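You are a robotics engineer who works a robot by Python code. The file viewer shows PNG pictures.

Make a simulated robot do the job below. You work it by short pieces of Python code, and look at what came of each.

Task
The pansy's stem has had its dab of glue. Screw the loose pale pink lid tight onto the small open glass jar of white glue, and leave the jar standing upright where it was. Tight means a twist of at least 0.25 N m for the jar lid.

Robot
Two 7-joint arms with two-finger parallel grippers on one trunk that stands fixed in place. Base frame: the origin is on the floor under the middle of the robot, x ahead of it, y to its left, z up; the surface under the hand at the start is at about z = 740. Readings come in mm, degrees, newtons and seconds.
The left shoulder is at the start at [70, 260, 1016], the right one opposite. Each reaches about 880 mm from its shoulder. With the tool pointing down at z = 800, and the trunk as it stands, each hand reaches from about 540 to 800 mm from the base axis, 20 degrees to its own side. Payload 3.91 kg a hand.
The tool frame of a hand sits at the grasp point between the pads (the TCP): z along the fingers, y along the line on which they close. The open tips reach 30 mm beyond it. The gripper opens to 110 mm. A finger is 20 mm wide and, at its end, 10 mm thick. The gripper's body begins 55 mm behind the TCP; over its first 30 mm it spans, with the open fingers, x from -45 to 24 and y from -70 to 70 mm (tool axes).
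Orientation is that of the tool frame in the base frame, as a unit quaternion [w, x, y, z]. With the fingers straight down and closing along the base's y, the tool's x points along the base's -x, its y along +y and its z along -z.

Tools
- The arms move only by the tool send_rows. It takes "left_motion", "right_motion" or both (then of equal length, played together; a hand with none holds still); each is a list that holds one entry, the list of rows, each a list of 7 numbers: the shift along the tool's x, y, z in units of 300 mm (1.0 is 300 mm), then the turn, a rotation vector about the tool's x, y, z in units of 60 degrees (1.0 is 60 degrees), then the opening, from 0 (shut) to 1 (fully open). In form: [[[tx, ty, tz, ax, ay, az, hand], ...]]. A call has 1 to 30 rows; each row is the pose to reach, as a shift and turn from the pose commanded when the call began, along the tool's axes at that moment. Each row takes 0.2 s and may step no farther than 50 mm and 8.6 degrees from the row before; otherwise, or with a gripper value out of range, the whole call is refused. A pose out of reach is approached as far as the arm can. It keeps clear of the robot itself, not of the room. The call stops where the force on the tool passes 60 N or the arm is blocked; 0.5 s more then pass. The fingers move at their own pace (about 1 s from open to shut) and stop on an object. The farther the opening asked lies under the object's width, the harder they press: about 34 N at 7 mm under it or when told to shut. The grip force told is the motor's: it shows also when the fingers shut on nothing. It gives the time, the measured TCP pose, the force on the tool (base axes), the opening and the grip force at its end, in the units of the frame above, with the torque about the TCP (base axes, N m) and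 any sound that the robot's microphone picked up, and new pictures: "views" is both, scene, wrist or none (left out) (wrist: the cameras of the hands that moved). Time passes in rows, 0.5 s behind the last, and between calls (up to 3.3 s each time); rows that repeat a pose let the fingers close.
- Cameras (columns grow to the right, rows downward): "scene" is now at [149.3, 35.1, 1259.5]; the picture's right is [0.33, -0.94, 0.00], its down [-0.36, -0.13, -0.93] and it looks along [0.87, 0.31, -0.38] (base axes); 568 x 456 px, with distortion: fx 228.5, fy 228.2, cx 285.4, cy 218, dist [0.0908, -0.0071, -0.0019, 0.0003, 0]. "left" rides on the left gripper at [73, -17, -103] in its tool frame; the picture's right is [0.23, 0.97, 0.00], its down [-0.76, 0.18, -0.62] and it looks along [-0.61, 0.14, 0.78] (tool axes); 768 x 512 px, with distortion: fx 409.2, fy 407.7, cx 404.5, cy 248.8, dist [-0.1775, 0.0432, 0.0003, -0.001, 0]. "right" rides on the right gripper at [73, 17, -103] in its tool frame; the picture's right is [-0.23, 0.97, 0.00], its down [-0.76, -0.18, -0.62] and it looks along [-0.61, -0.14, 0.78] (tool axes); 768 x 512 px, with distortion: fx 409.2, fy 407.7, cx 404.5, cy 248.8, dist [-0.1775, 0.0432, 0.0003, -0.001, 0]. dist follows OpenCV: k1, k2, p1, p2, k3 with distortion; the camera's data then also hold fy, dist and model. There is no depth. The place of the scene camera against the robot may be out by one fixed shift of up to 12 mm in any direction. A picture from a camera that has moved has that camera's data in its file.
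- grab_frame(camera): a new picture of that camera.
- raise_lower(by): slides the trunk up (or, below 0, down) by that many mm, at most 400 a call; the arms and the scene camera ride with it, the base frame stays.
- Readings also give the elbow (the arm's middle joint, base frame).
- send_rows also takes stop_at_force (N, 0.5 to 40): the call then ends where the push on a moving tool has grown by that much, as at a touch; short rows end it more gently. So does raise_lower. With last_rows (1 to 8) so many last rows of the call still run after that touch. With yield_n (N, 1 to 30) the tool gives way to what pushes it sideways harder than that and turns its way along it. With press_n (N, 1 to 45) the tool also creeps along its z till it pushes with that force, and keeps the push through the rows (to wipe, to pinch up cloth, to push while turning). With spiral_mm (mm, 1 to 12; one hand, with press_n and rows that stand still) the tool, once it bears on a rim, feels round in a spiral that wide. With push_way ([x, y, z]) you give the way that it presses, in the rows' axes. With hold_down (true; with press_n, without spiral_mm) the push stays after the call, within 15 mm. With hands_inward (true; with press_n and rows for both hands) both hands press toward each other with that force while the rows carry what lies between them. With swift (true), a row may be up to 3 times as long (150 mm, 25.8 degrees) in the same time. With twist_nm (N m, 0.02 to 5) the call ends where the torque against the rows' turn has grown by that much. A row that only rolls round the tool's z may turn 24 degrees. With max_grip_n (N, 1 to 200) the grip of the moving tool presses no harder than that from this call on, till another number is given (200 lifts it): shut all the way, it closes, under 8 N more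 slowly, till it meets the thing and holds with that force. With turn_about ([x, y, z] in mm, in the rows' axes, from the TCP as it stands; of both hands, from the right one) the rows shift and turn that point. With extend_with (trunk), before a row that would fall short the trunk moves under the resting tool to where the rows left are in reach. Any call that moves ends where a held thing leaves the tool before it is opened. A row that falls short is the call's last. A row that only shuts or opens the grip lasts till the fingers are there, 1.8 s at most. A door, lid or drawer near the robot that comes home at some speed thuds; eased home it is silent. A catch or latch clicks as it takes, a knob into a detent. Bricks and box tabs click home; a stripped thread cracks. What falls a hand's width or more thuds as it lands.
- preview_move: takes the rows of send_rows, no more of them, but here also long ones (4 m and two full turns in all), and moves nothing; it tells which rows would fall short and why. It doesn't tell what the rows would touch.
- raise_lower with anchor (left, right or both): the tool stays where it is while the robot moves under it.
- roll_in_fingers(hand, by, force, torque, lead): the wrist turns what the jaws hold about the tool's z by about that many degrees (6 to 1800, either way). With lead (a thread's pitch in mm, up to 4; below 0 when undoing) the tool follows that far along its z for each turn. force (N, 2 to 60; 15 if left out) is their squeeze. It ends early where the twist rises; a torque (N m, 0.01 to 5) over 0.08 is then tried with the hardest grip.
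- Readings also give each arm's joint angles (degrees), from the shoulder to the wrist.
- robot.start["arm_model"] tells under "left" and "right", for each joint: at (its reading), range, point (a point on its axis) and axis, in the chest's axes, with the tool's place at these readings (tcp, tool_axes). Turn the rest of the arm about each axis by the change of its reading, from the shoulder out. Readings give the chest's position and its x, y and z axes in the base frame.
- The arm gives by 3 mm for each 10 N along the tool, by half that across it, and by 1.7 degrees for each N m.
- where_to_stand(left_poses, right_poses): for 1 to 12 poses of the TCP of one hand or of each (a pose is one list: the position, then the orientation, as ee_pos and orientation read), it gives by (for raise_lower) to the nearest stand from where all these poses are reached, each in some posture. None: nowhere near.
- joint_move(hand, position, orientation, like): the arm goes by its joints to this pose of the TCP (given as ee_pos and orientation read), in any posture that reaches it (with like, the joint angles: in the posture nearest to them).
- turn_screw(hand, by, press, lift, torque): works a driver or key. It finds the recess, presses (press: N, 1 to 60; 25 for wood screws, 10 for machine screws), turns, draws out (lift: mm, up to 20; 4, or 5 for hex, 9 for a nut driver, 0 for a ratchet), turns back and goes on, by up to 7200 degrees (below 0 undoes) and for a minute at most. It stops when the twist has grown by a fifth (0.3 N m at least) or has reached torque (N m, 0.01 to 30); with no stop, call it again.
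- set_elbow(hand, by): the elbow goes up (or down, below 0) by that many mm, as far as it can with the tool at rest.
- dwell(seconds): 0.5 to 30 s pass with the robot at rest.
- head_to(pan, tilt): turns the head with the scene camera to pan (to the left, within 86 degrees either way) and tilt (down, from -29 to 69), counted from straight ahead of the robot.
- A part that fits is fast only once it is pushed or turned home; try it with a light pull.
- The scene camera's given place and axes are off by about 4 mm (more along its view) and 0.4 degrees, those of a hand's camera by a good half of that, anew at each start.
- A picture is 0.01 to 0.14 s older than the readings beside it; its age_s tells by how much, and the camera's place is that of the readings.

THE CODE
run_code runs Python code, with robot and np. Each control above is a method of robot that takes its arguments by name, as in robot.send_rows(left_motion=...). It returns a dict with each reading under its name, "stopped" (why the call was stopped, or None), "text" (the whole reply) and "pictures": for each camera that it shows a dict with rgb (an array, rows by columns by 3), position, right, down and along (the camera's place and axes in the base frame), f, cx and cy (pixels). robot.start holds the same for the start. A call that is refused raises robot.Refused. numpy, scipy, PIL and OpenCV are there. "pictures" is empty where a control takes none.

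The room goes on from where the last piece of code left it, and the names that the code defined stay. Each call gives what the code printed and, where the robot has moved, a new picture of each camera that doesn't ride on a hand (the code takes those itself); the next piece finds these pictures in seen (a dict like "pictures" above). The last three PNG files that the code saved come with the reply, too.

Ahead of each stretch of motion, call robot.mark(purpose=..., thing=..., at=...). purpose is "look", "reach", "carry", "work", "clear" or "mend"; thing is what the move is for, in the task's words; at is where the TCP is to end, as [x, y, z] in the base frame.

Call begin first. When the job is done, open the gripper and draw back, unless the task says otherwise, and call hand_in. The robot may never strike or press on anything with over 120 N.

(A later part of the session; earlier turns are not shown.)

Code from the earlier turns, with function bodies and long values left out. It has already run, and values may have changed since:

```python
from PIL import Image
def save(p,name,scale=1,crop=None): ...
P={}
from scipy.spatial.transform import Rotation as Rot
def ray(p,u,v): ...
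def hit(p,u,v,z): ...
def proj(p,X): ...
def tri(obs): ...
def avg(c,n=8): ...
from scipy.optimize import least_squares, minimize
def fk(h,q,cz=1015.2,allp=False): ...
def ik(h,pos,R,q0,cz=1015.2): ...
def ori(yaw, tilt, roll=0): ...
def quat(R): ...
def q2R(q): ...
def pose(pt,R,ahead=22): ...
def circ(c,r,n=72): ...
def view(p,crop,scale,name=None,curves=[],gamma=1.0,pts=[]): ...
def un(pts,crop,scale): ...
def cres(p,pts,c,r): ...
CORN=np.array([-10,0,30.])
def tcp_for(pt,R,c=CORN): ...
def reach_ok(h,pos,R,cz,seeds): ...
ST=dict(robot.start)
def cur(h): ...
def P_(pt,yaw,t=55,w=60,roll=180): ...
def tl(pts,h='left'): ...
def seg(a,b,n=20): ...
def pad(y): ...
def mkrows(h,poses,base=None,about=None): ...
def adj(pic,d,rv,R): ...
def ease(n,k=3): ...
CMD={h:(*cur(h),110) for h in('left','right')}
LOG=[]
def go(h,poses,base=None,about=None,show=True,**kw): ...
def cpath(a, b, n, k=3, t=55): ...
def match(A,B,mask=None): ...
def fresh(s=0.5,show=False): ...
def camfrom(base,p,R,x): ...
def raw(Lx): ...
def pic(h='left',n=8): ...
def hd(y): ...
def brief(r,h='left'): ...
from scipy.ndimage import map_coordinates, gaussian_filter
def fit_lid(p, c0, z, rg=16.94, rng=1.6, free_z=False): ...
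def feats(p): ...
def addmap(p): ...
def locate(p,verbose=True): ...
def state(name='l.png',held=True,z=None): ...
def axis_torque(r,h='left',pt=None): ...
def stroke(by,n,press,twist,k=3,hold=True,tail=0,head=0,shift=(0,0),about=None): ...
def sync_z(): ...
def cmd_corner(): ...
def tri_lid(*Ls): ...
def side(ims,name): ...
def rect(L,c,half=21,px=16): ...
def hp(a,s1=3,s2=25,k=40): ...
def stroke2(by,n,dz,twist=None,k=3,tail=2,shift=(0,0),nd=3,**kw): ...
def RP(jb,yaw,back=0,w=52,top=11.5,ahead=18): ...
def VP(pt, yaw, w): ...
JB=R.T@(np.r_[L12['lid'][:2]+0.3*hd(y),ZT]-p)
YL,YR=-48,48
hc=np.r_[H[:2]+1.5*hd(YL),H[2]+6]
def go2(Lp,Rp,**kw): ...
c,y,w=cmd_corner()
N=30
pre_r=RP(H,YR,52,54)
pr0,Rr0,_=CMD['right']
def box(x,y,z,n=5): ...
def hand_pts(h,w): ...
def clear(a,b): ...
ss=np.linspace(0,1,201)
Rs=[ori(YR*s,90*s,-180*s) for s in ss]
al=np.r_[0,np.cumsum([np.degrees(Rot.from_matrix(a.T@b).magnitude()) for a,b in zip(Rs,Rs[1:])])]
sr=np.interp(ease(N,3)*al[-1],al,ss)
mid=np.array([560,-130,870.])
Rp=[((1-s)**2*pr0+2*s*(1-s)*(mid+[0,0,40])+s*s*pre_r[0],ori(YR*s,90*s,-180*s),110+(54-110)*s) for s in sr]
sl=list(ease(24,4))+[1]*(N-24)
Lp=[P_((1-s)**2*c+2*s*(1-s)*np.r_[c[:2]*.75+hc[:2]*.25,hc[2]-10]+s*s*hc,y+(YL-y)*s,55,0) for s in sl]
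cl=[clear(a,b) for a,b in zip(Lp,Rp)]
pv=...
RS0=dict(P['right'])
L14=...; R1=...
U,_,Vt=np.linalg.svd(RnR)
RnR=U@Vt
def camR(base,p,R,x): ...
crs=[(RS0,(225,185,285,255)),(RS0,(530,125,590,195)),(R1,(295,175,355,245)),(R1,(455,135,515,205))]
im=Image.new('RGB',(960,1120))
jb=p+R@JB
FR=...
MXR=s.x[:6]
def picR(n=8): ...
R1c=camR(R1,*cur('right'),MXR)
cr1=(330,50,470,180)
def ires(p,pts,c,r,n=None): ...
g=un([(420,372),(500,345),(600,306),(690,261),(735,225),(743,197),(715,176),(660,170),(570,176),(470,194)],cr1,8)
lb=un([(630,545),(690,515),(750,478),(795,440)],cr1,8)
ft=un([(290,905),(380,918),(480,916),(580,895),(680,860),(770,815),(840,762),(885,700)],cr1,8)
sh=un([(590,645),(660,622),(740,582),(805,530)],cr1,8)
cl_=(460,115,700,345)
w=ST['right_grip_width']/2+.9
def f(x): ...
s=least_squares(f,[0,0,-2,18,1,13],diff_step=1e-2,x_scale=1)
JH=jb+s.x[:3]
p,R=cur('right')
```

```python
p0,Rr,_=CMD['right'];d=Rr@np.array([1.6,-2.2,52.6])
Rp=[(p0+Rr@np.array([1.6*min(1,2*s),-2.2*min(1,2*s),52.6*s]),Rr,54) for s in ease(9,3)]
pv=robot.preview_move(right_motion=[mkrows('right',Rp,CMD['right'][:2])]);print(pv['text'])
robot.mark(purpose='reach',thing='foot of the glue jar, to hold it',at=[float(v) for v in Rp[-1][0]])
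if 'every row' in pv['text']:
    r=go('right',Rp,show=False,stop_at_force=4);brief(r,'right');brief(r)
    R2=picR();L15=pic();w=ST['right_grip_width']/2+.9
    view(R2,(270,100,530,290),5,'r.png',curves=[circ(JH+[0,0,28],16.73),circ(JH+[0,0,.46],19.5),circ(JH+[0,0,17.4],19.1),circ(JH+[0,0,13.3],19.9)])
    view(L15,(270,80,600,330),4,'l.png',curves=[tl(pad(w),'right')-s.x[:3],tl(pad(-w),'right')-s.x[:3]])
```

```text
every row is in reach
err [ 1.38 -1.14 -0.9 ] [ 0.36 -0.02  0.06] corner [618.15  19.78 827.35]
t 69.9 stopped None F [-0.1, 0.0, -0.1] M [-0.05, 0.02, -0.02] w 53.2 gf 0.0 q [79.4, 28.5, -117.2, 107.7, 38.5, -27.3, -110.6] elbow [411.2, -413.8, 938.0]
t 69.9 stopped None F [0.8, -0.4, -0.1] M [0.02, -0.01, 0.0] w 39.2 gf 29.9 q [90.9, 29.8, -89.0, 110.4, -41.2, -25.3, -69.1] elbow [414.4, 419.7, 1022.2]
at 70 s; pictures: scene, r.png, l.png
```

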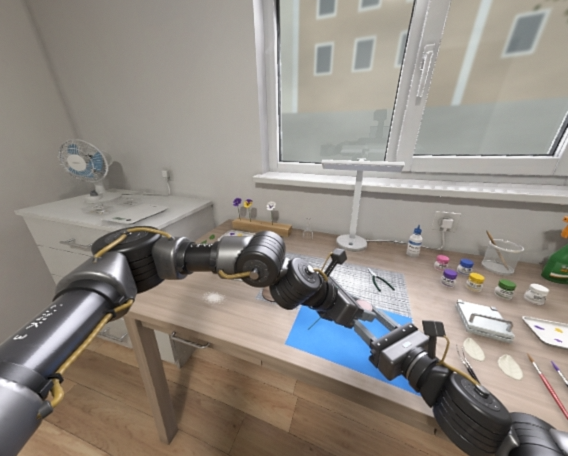

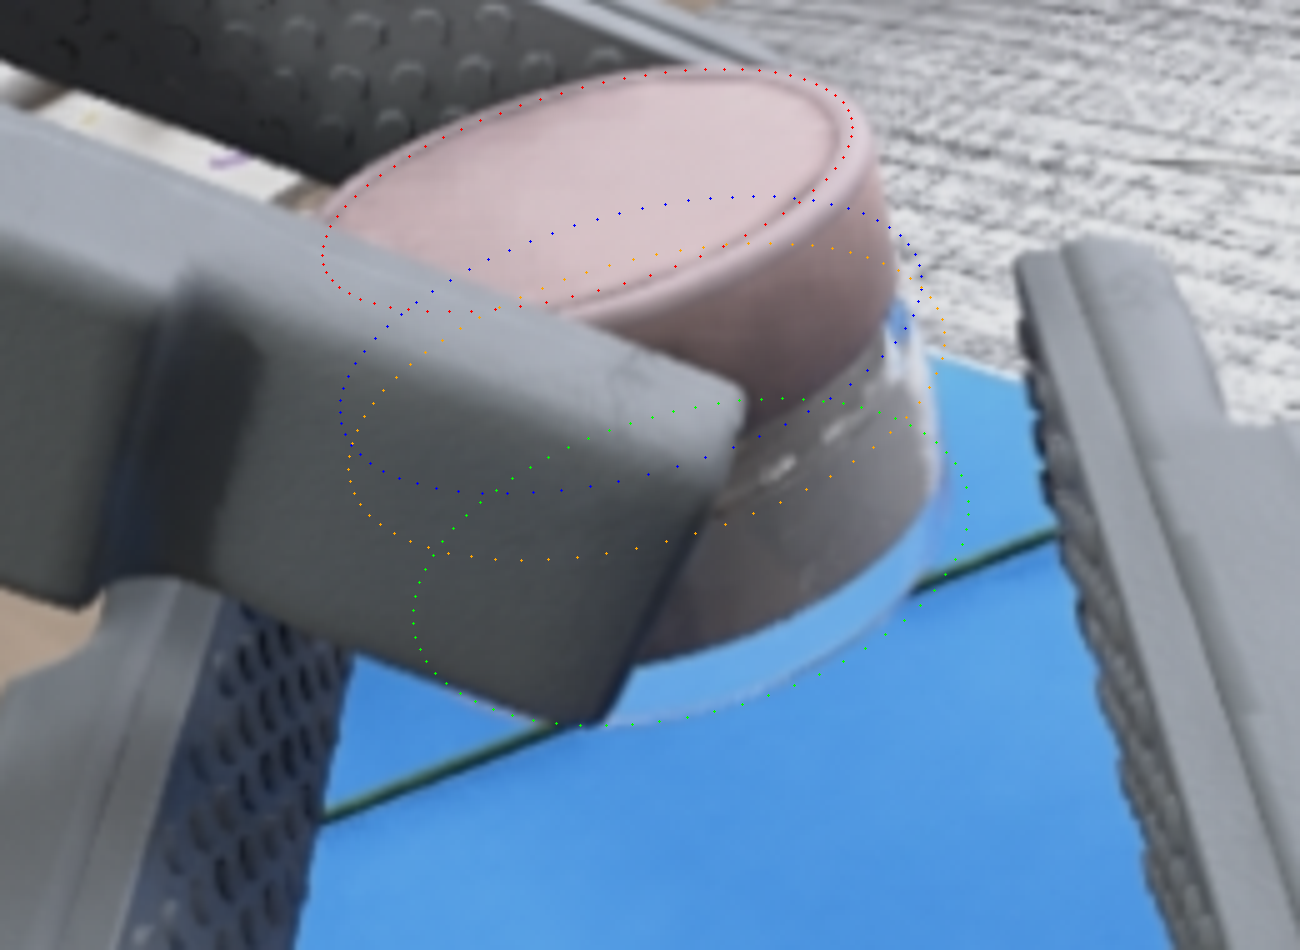

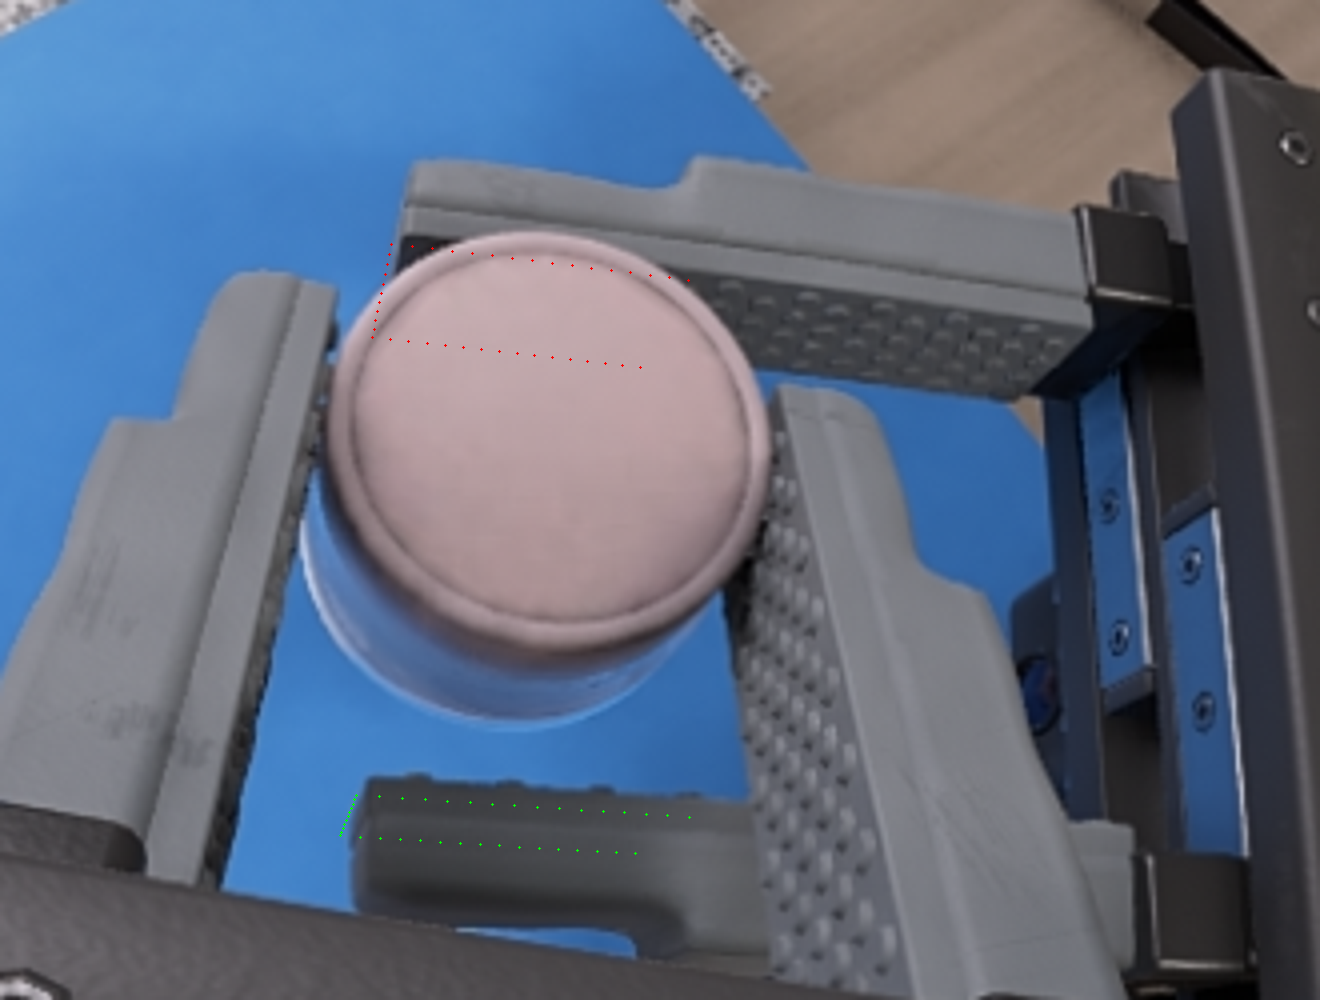

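```python
def fit_lid3(p,c0,r=16.73,lo=0,hi=360,rng=2.0):
    g=gaussian_filter(p['rgb'].astype(float).mean(2),0.5);c=np.array(c0,float)
    for rr in (rng*2.5,2.5,1.8):
        an=np.radians(np.arange(lo,hi,4));C=lambda a,c:c+np.c_[r*np.cos(a),r*np.sin(a),0*a]
        uv=proj(p,C(an,c));t=proj(p,C(an+.01,c))-uv;n=np.c_[t[:,1],-t[:,0]];n/=np.linalg.norm(n,axis=1)[:,None]
        ds=np.arange(-rr-1.6,rr+1.61,.1);pts=[];ok=[]
        for q,nn in zip(uv,n):
            X=q+ds[:,None]*nn;v=map_coordinates(g,[X[:,1],X[:,0]],order=3,prefilter=False)
            sc=np.minimum(v[:-32],v[32:])-v[16:-16];i=sc.argmax();pts.append(X[i+16]);ok.append(sc[i]>.6)
        pts=np.array(pts);ok=np.array(ok)
        s=least_squares(lambda x:(((proj(p,C(an,x))-pts)*n).sum(1))[ok],c,loss='cauchy',f_scale=.6);c=s.x
    return c,int(ok.sum()),round(float(np.median(abs(s.fun))),2),pts[ok]
cr2=(270,100,530,290);cl2=(270,80,600,330)
g=un([(560,300),(640,275),(720,242),(790,198),(832,150),(830,110),(790,84),(720,76),(620,86),(520,115),(430,155),(360,200)],cr2,5)
ft=un([(620,722),(700,711),(790,683),(860,642),(915,590),(470,700)],cr2,5)
pR,RR=cur('right');pL,RL=cur('left');jb=pL+RL@JB
def f(x):
    j=jb+x[:3]
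    o=ires(R2,g,j+[0,0,28],16.73)+ires(R2,ft,j+[0,0,.46],19.5)
    a=proj(L15,tl([[9.5,w,30],[9.5,-w,30]],'right')-x[:3])-un([(402,237),(369,777)],cl2,4)
    return np.r_[o,a.ravel()]
s2=least_squares(f,[1,-1,-2],diff_step=1e-2);print(s2.x,s2.fun)
JR=RR.T@(jb+s2.x-pR);print('jar foot in right tool',JR)
if abs(JR[1])<3 and -3<JR[0]<1.5:
    p0,Rr,_=CMD['right'];p1=p0+Rr@np.array([JR[0]+1.0,JR[1],0])
    r=go('right',[(p1,Rr,48),(p1,Rr,0)],show=False);brief(r,'right');brief(r)
    R3=picR();view(R3,cr2,5,'r.png')
```

```text
[ 1.51 -0.24 -2.14] [-0.38 -0.82 -0.74 -0.66 -0.09  0.54  0.61  0.13 -0.4  -1.22 -1.73 -1.66
 -0.49 -0.12  0.43  0.03 -0.46 -0.92  0.57 -0.48  0.43  1.73]
jar foot in right tool [-1.48  0.14 17.92]
err [ 1.37 -0.65 -1.22] [ 0.   -0.   -0.09] corner [618.31  20.06 826.4 ]
t 71.2 stopped None F [-1.1, -0.2, -0.2] M [-0.01, 0.0, -0.02] w 38.8 gf 34.1 q [79.4, 28.5, -117.2, 107.6, 38.3, -27.3, -110.7] elbow [411.2, -413.8, 938.0]
t 71.2 stopped None F [0.1, -0.2, -1.2] M [-0.01, 0.01, 0.03] w 39.2 gf 30.0 q [90.9, 29.8, -89.0, 110.4, -41.2, -25.3, -69.1] elbow [415.9, 420.8, 1020.6]
at 71 s; pictures: scene, r.png
```

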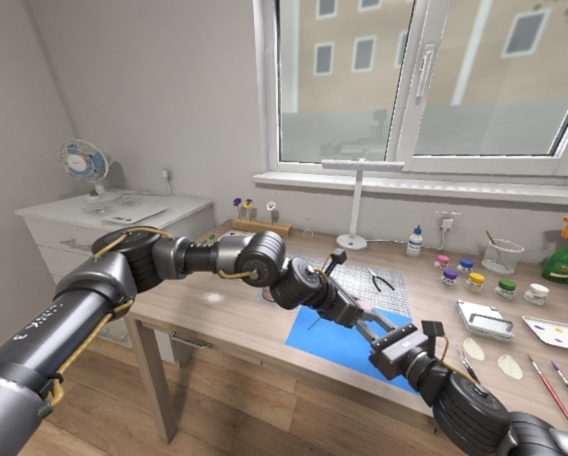

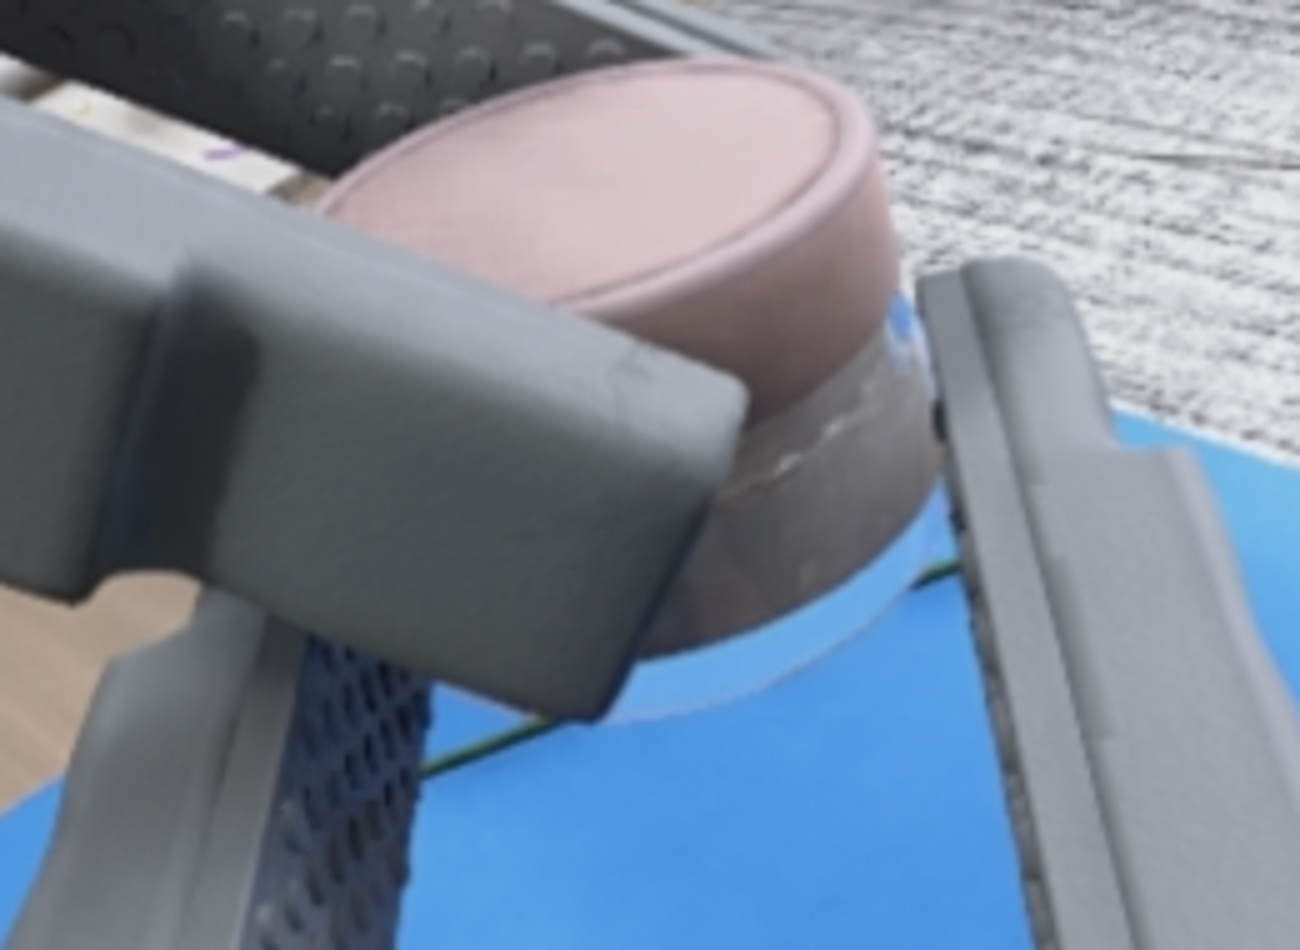

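```python
pL0,RL0,_=CMD['left'];TIP=np.array([0,0,30.])
JC=pL0+RL0@JB   # jar foot in the left hand's commanded coordinates
print(JC)
t0=pL0+RL0@TIP;t1=JC+[0,0,42]
n=11;sa=ease(n,3)
Lp=[(pL0,RL0,52)]
for i,s_ in enumerate(sa):
    up=np.sin(min(1,(i+1)/7)*np.pi/2)**1.5
    R=ori(YL,55*(1-s_),180-40*((i+1)/n)**2.2);t=np.r_[t0[:2]+(t1-t0)[:2]*s_,t0[2]+(t1[2]-t0[2])*up]
    Lp.append((t-R@TIP,R,52))
Lq=[(Lp[-1][0],ori(YL,0,140-190*s_),52) for s_ in ease(10,2)]
rp=(*cur('right'),39)
print([clear(a,rp)[0] for a in Lp+Lq],[round(np.degrees(Rot.from_matrix(a[1].T@b[1]).magnitude()),1) for a,b in zip(Lp+Lq,(Lp+Lq)[1:])])
print([round((a[0]+a[1]@CORN)[2]-JC[2],1) for a in Lp])
test=Lp+Lq[1::3]+[(JC+[0,0,48],ori(YL,0,-50+k),40) for k in (0,60,120,180,240,300,320)]
pv=robot.preview_move(left_motion=[mkrows('left',test,CMD['left'][:2])]);print(pv['text'],len(test))
print([clear((JC+[0,0,48+1],ori(YL,0,k),40),rp)[0] for k in range(0,360,20)])
if 'every row' in pv['text']:
    robot.mark(purpose='reach',thing='pale pink lid, from above',at=[float(v) for v in JC+[0,0,49]])
    r=go('left',Lp,show=False);brief(r);brief(r,'right');print([l for l in r['text'].splitlines() if 'allow' in l])
    R4=picR();L16=pic();save(R4,'r.png',1.8);save(L16,'l.png',1.8)
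```

```text
[610.44  10.22 835.05]
[6, 10, 14, 19, 24, 28, 29, 29, 29, 30, 30, 30, 31, 31, 31, 31, 31, 30, 31, 31, 31, 31] [np.float64(2.0), np.float64(4.1), np.float64(6.3), np.float64(6.4), np.float64(6.7), np.float64(7.0), np.float64(7.4), np.float64(7.9), np.float64(8.5), np.float64(7.8), np.float64(7.8), np.float64(10.6), np.float64(21.1), np.float64(21.1), np.float64(21.1), np.float64(21.1), np.float64(21.1), np.float64(21.1), np.float64(21.1), np.float64(21.1), np.float64(10.6)]
[np.float64(5.9), np.float64(9.1), np.float64(14.6), np.float64(21.1), np.float64(27.4), np.float64(32.9), np.float64(36.9), np.float64(39.0), np.float64(40.0), np.float64(41.0), np.float64(41.7), np.float64(42.0)]
every row is in reach 22
[11, 8, 8, 8, 8, 8, 8, 8, 8, 11, 8, 8, 8, 8, 8, 8, 8, 8]
err [-0.54 -0.32  1.95] [-0.11  0.12  0.09] corner [599.93  11.22 879.02]
t 74.6 stopped None F [-0.2, 0.0, -0.4] M [0.01, 0.0, 0.0] w 51.9 gf 0.0 q [118.4, -12.3, -124.7, 53.2, -74.2, 46.3, -34.7] elbow [400.4, 153.2, 1172.3]
t 74.6 stopped None F [0.0, 0.5, 0.1] M [0.01, -0.02, 0.0] w 38.8 gf 34.3 q [79.5, 28.5, -117.2, 107.7, 38.3, -27.4, -110.7] elbow [406.8, -416.8, 940.1]
["left joints allow a turn about the tool's z of: [160.0, -210.0]"]
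at 75 s; pictures: scene, r.png, l.png
```

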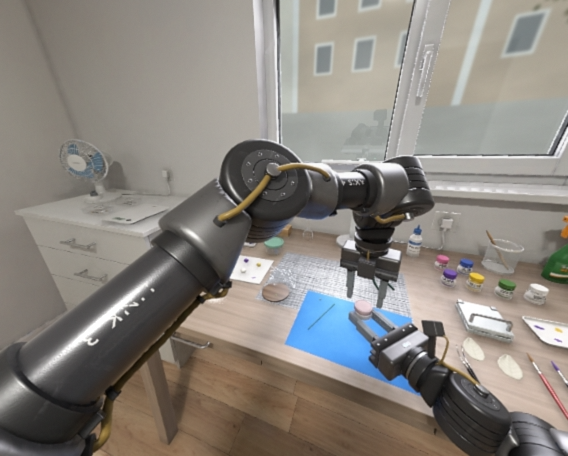

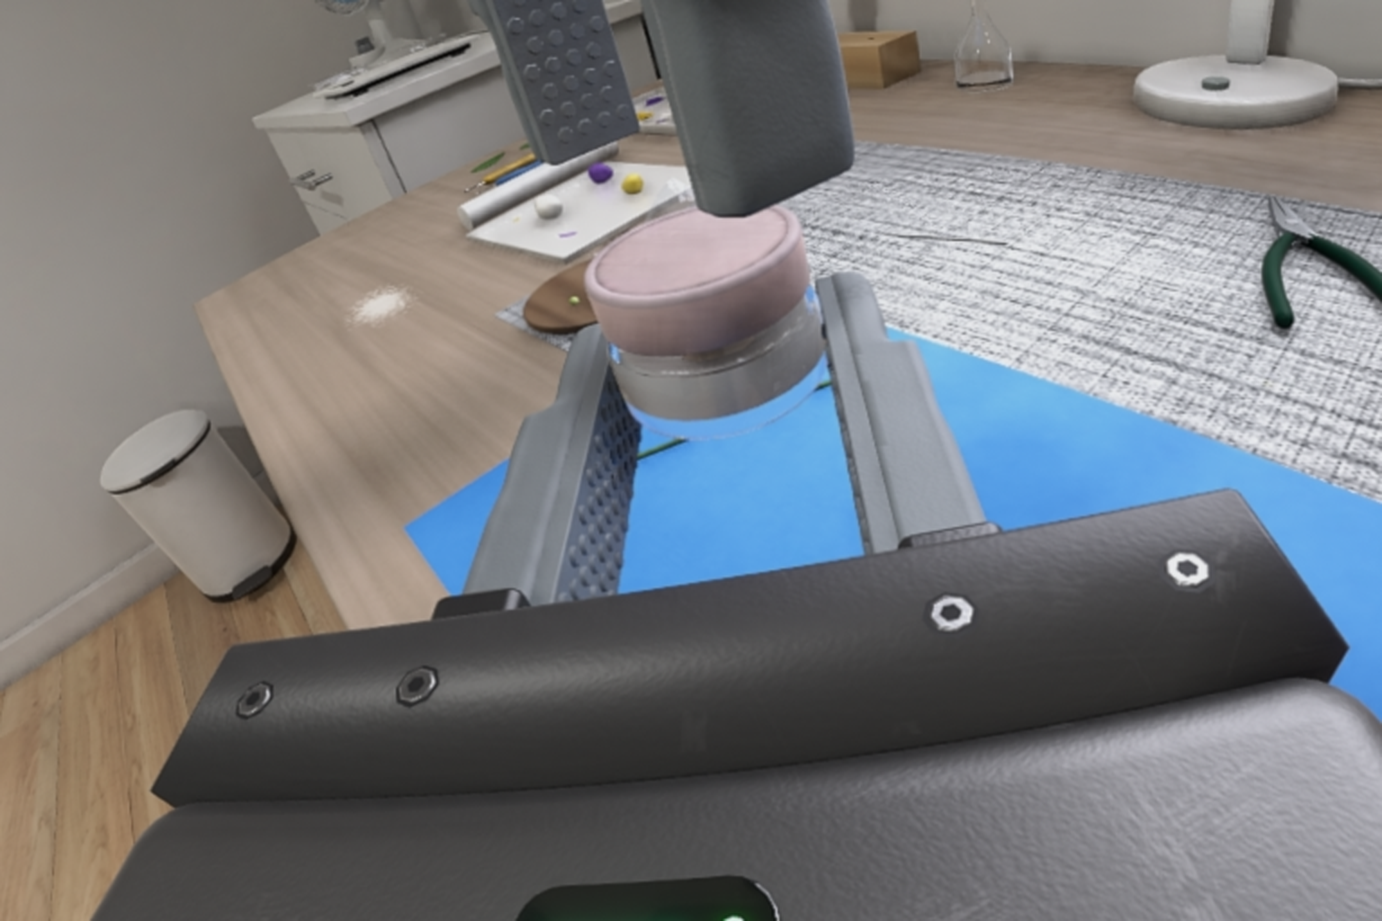

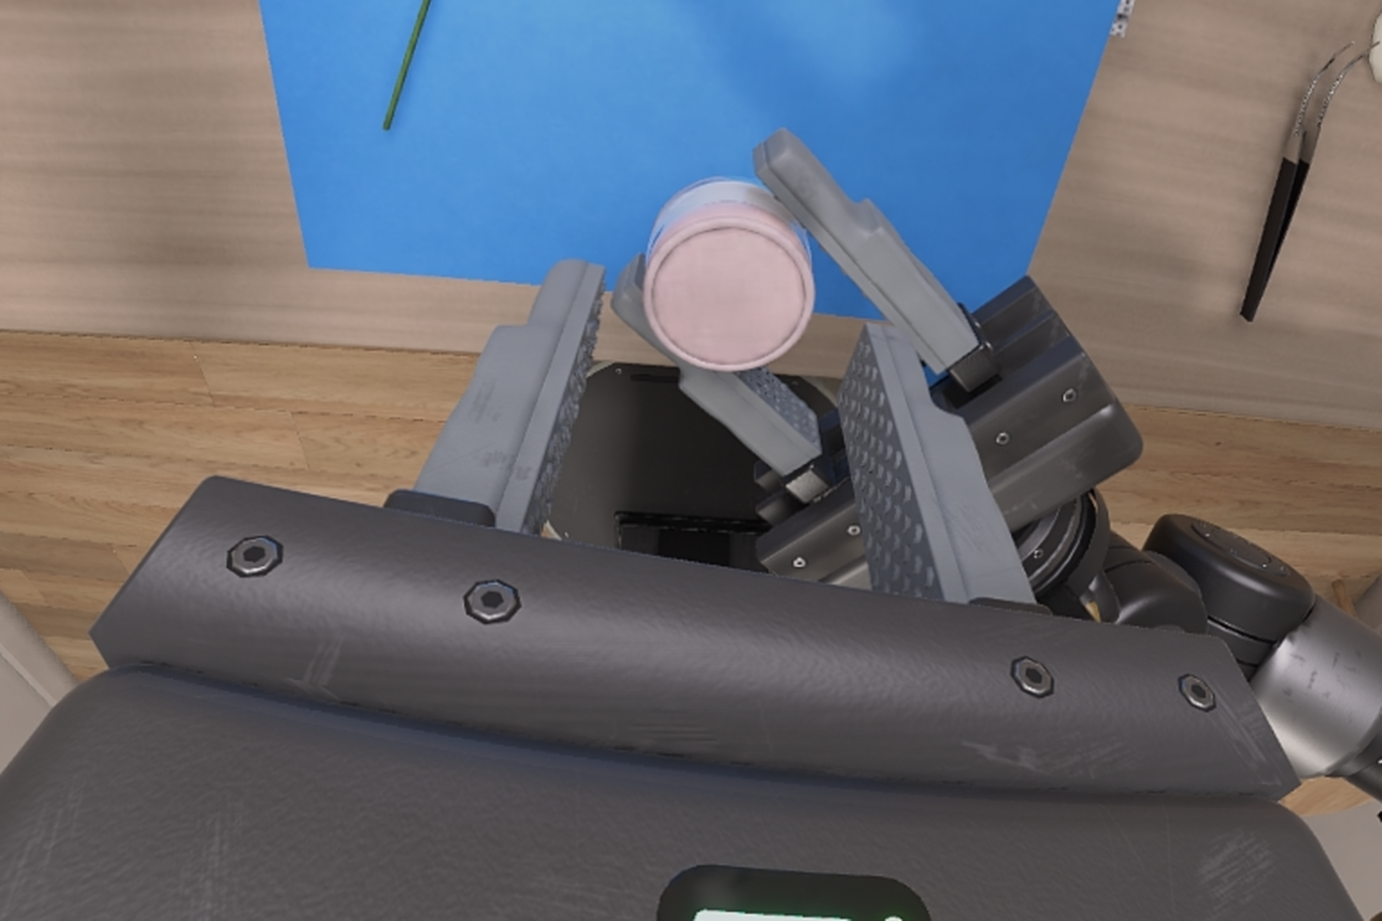

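```python
def roll_path(by,n,w,k=2,dz=0):
    p,R,_=CMD['left'];return [(p+R[:,2]*dz*s,R@Rot.from_euler('z',by*s,degrees=True).as_matrix(),w) for s in ease(n,k)]
r=go('left',roll_path(-195,10,52),show=False);brief(r);print([l for l in r['text'].splitlines() if 'allow' in l])
L17=pic();R5=picR()
for L in (L16,L17):
    p,R=L['tool'];F=fit_lid3(L,p+R@[0,0,44]);L['lid']=F[0];print(F[:3],R.T@(F[0]-p))
c=tri_lid(L16,L17);p,R=cur('left');print('lid top in left tool',R.T@(c-p),c-p)
pR,RR=cur('right');F=fit_lid3(R5,pR+RR@[27,0,18]);print(F[:3],RR.T@(F[0]-pR));LID_R0=RR.T@(F[0]-pR)
view(R5,(300,90,490,255),6,'r.png',curves=[circ(F[0],16.73),circ(F[0]-[0,0,27.5],19.6)])
view(L17,(300,80,520,250),5,'l.png',curves=[circ(c,16.73)])
```

```text
err [-1.24  0.28  0.35] [0.23 0.01 0.22] corner [619.11  11.88 877.4 ]
t 77.0 stopped None F [0.1, -0.2, -0.1] M [0.03, 0.02, 0.03] w 51.9 gf 0.0 q [117.8, -12.5, -123.7, 52.1, -75.9, 45.4, 159.1] elbow [402.2, 151.4, 1173.2]
["left joints allow a turn about the tool's z of: [360.0, -20.0]"]
(array([610.65,   9.72, 864.5 ]), 90, 0.1) [ 0.85 -0.02 44.5 ]
(array([608.6 ,  10.09, 864.1 ]), 90, 0.1) [ 0.66 -0.5  43.3 ]
triangulated [609.49  10.01 862.42  16.95  16.93] with tilt [609.49  10.01 862.42   0.07  -0.08  16.94]
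lid top in left tool [-0.22 -0.7  44.98] [  0.29  -0.49 -44.98]
(array([609.64,   9.88, 863.43]), 75, 0.2) [27.13  0.28 17.2 ]
at 77 s; pictures: scene, r.png, l.png
```

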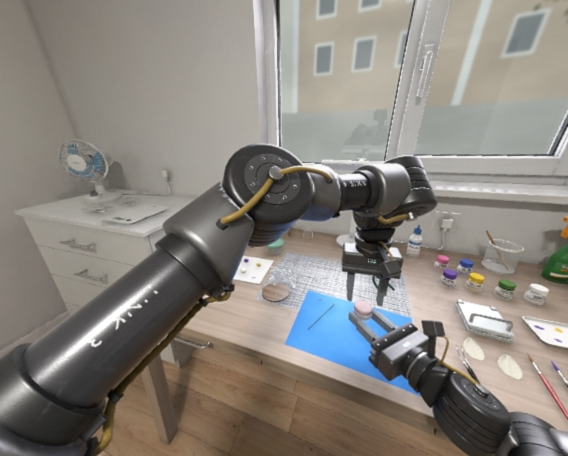

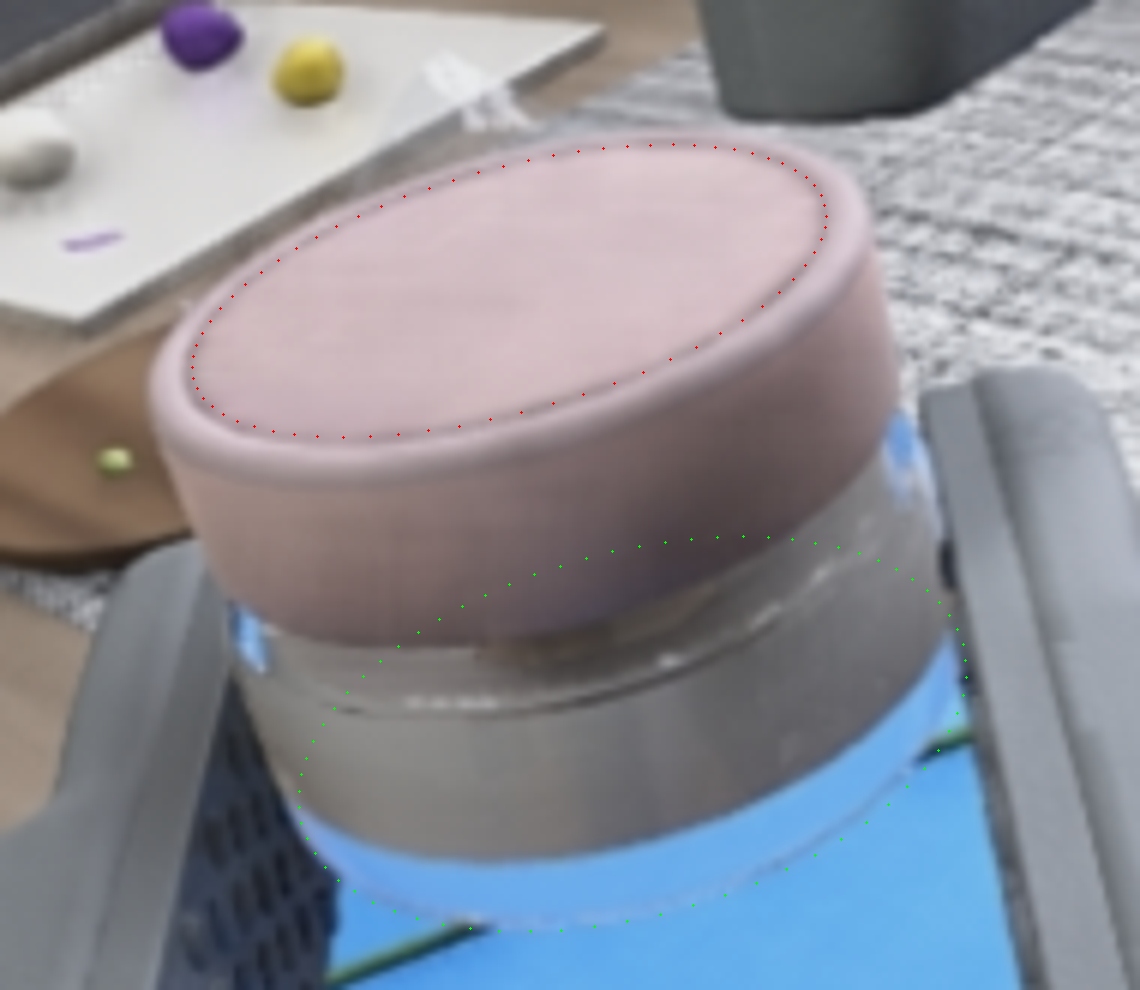

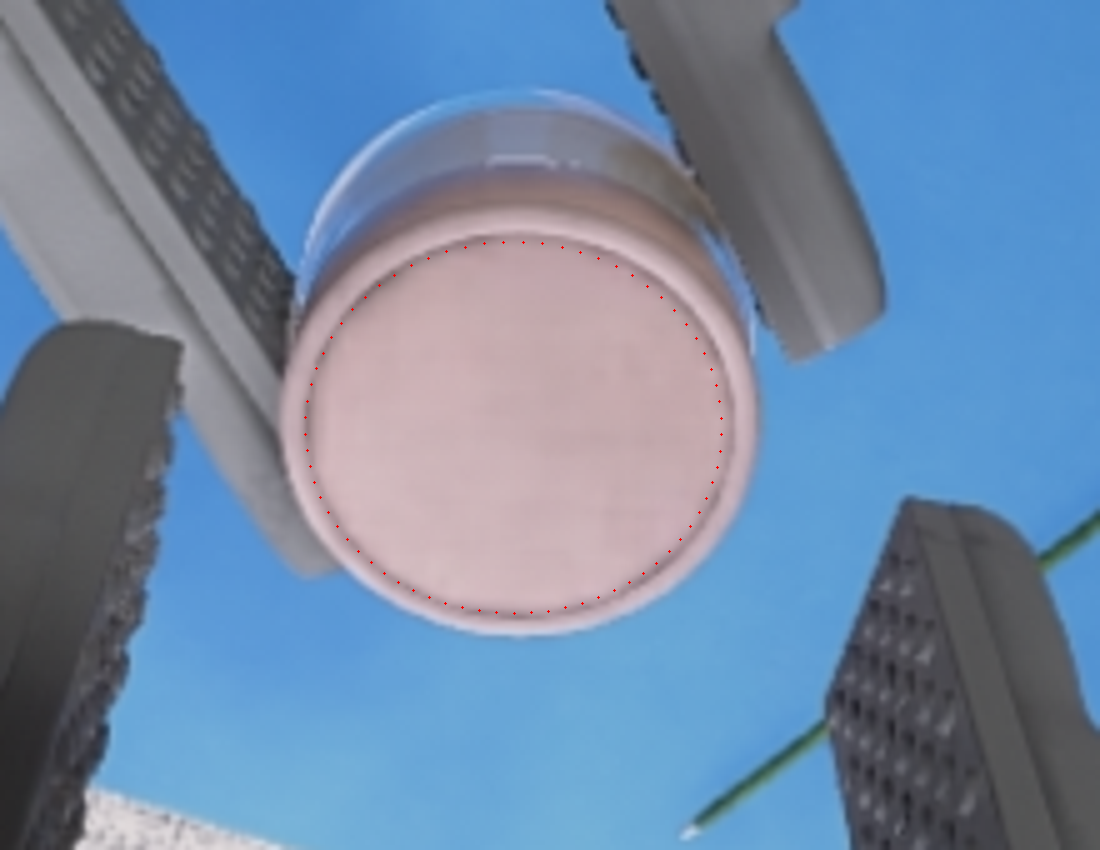

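```python
p0,R,_=CMD['left']
r=go('left',[(p0+R@np.array([0,-.55,21.5])*s,R,52-5*s) for s in ease(5,2)],show=False);brief(r)
L18=pic();R6=picR();p,R=L18['tool'];F=fit_lid3(L18,p+R@[0,0,22.5]);lt=R.T@(F[0]-p);print(F[1:3],lt)
if abs(lt[0])<2 and abs(lt[1])<1.5 and 20<lt[2]<24:
    p0,R,_=CMD['left']
    r=go('left',[(p0,R,0)],show=False,max_grip_n=30);brief(r);brief(r,'right')
    L19=pic();R7=picR();p,R=L19['tool'];F=fit_lid3(L19,p+R@[0,0,22.5]);print(F[1:3],R.T@(F[0]-p))
    view(R7,(270,70,530,270),5,'r.png');view(L19,(280,100,540,290),5,'l.png',curves=[circ(F[0],16.73)])
```

```text
err [-1.31  0.43  0.55] [0.22 0.13 0.11] corner [619.06  11.45 856.08]
t 78.5 stopped None F [0.1, 0.8, -0.2] M [0.05, 0.02, 0.01] w 45.7 gf 0.1 q [115.6, -11.5, -122.0, 53.9, -75.1, 41.8, 160.6] elbow [407.9, 160.6, 1159.0]
(90, 0.1) [ 0.31 -0.52 22.08]
err [-1.71  0.63  0.45] [ 0.    0.   -0.12] corner [618.73  11.5  856.  ]
t 79.7 stopped None F [1.0, -0.4, -0.4] M [0.08, 0.03, 0.02] w 37.2 gf 28.7 q [115.6, -11.1, -121.5, 54.4, -75.0, 41.2, 160.9] elbow [407.3, 161.4, 1160.2]
t 79.7 stopped None F [-1.0, 0.8, -0.2] M [-0.09, -0.06, -0.03] w 38.8 gf 33.8 q [79.5, 28.5, -117.2, 107.8, 38.3, -27.3, -110.8] elbow [406.8, -416.8, 940.1]
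(90, 0.11) [ 0.38 -0.25 22.04]
at 80 s; pictures: scene, r.png, l.png
```

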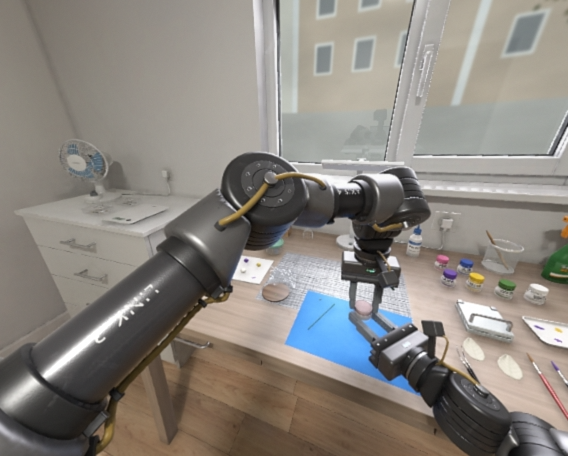

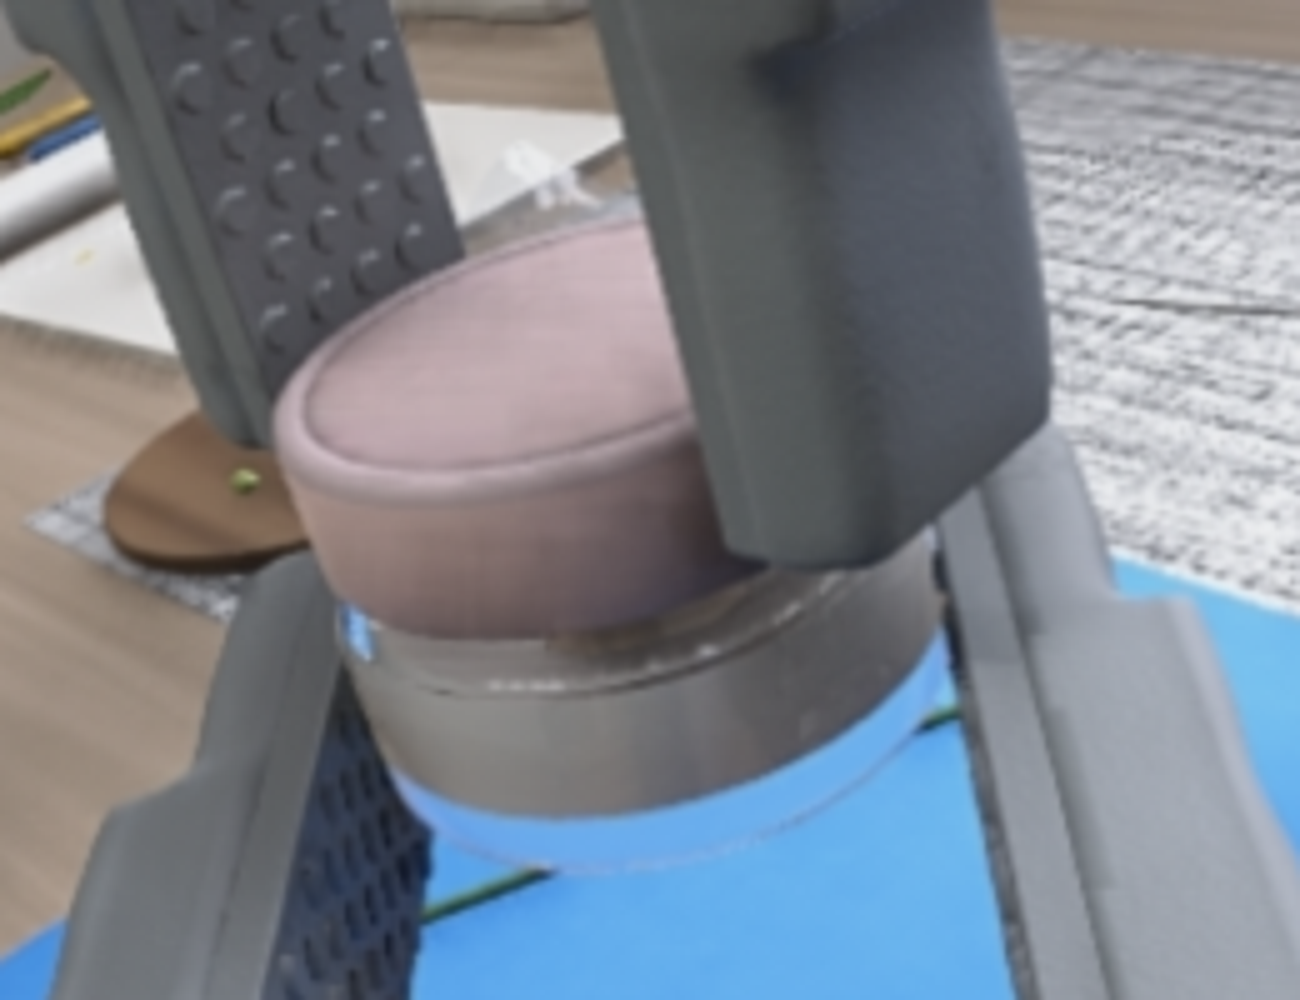

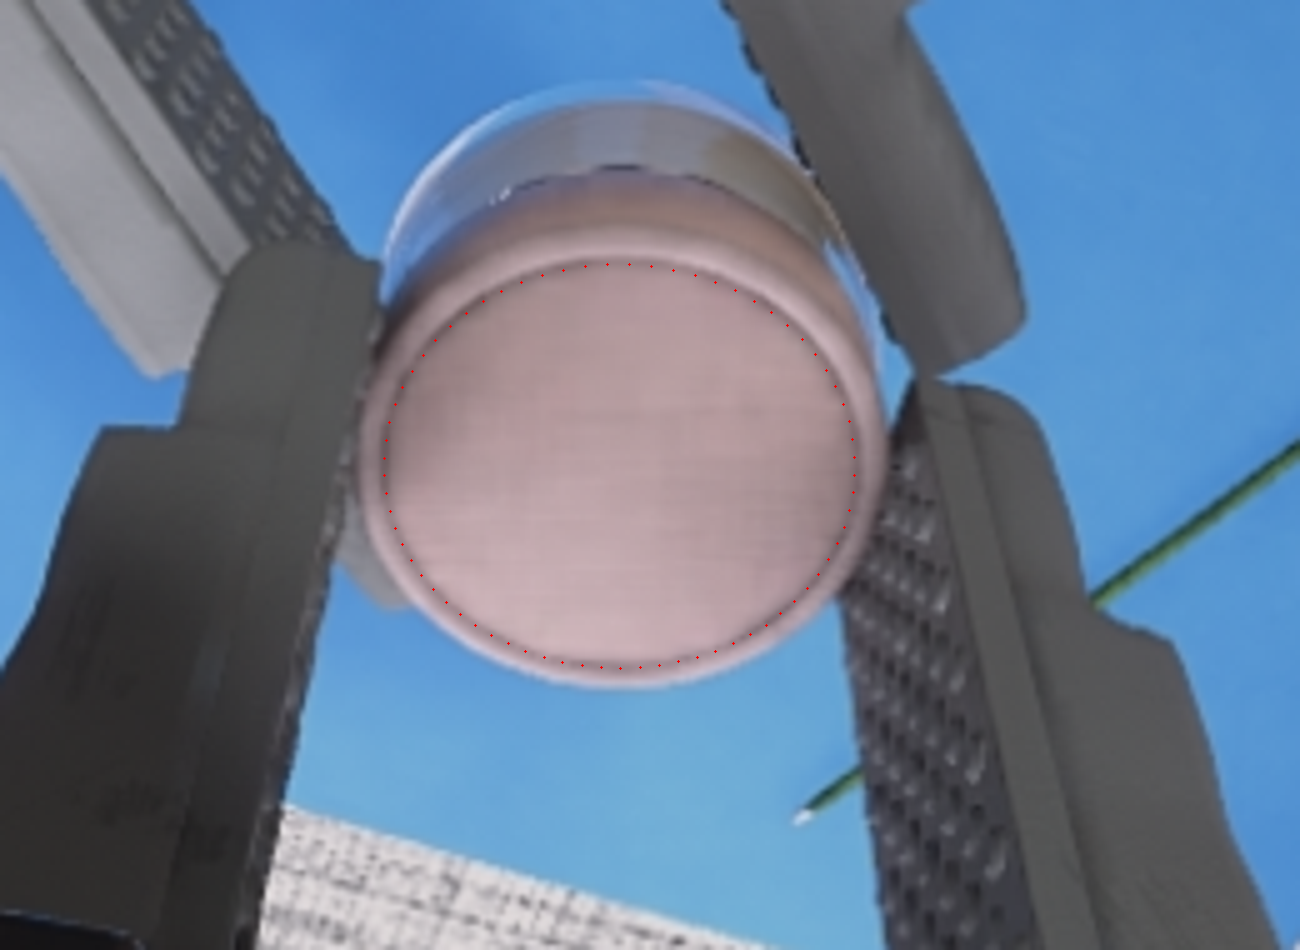

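```python
def twist(by,n,tw,press=None,k=2,tail=0,dz=0):
    ss=list(ease(n,k))+[1]*tail
    rows=[[0,0,float(dz*s/300),0,0,float(by*s/60),0] for s in ss];R0_=cur('left')[1];q0=ST['left_joint angles'][6]
    kw=dict(twist_nm=tw)
    if press: kw['press_n']=press
    r=robot.send_rows(left_motion=[rows],**kw);ST.update(r);LOG.append({k:v for k,v in r.items() if k!='pictures'})
    brief(r);brief(r,'right');print('turned',q0-r['left_joint angles'][6],'pos',r['left_ee_pos'],r['right_ee_pos'],r.get('left_mean force'))
    return r
def look2():
    L=pic(n=5);Rr=picR(5);p,R=L['tool'];F=fit_lid3(L,p+R@[0,0,22]);print('lid in left tool',F[1:3],R.T@(F[0]-p))
    view(Rr,(270,70,530,270),5,'r.png');view(L,(280,100,540,290),5,'l.png',curves=[circ(F[0],16.73)]);return L,Rr
print(ST['left_ee_pos'],ST['right_ee_pos']);GRIP0=CMD['left']
robot.mark(purpose='work',thing='screw the pale pink lid tight on the held jar',at=[float(v) for v in cur('left')[0]-[0,0,3]])
r=twist(320,30,0.18,press=4)
L20,R8=look2()
```

```text
[608.8, 10.3, 886.0] [598.1, -2.3, 836.8]
t 86.1 stopped None F [0.2, -0.1, 3.9] M [0.01, 0.04, 0.06] w 37.2 gf 29.1 q [126.2, -14.5, -147.8, 68.5, -31.2, 54.5, -128.6] elbow [378.1, 148.6, 1211.5]
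t 86.1 stopped None F [-0.8, 0.2, 0.2] M [-0.05, 0.02, -0.03] w 38.8 gf 34.2 q [79.5, 28.5, -117.2, 107.7, 38.2, -27.5, -110.7] elbow [406.6, -416.3, 939.3]
turned 289.5 pos [609.4, 10.0, 884.4] [597.1, -3.3, 835.7] None
lid in left tool (90, 0.2) [ 0.3  -0.4  22.38]
at 86 s; pictures: scene, r.png, l.png
```

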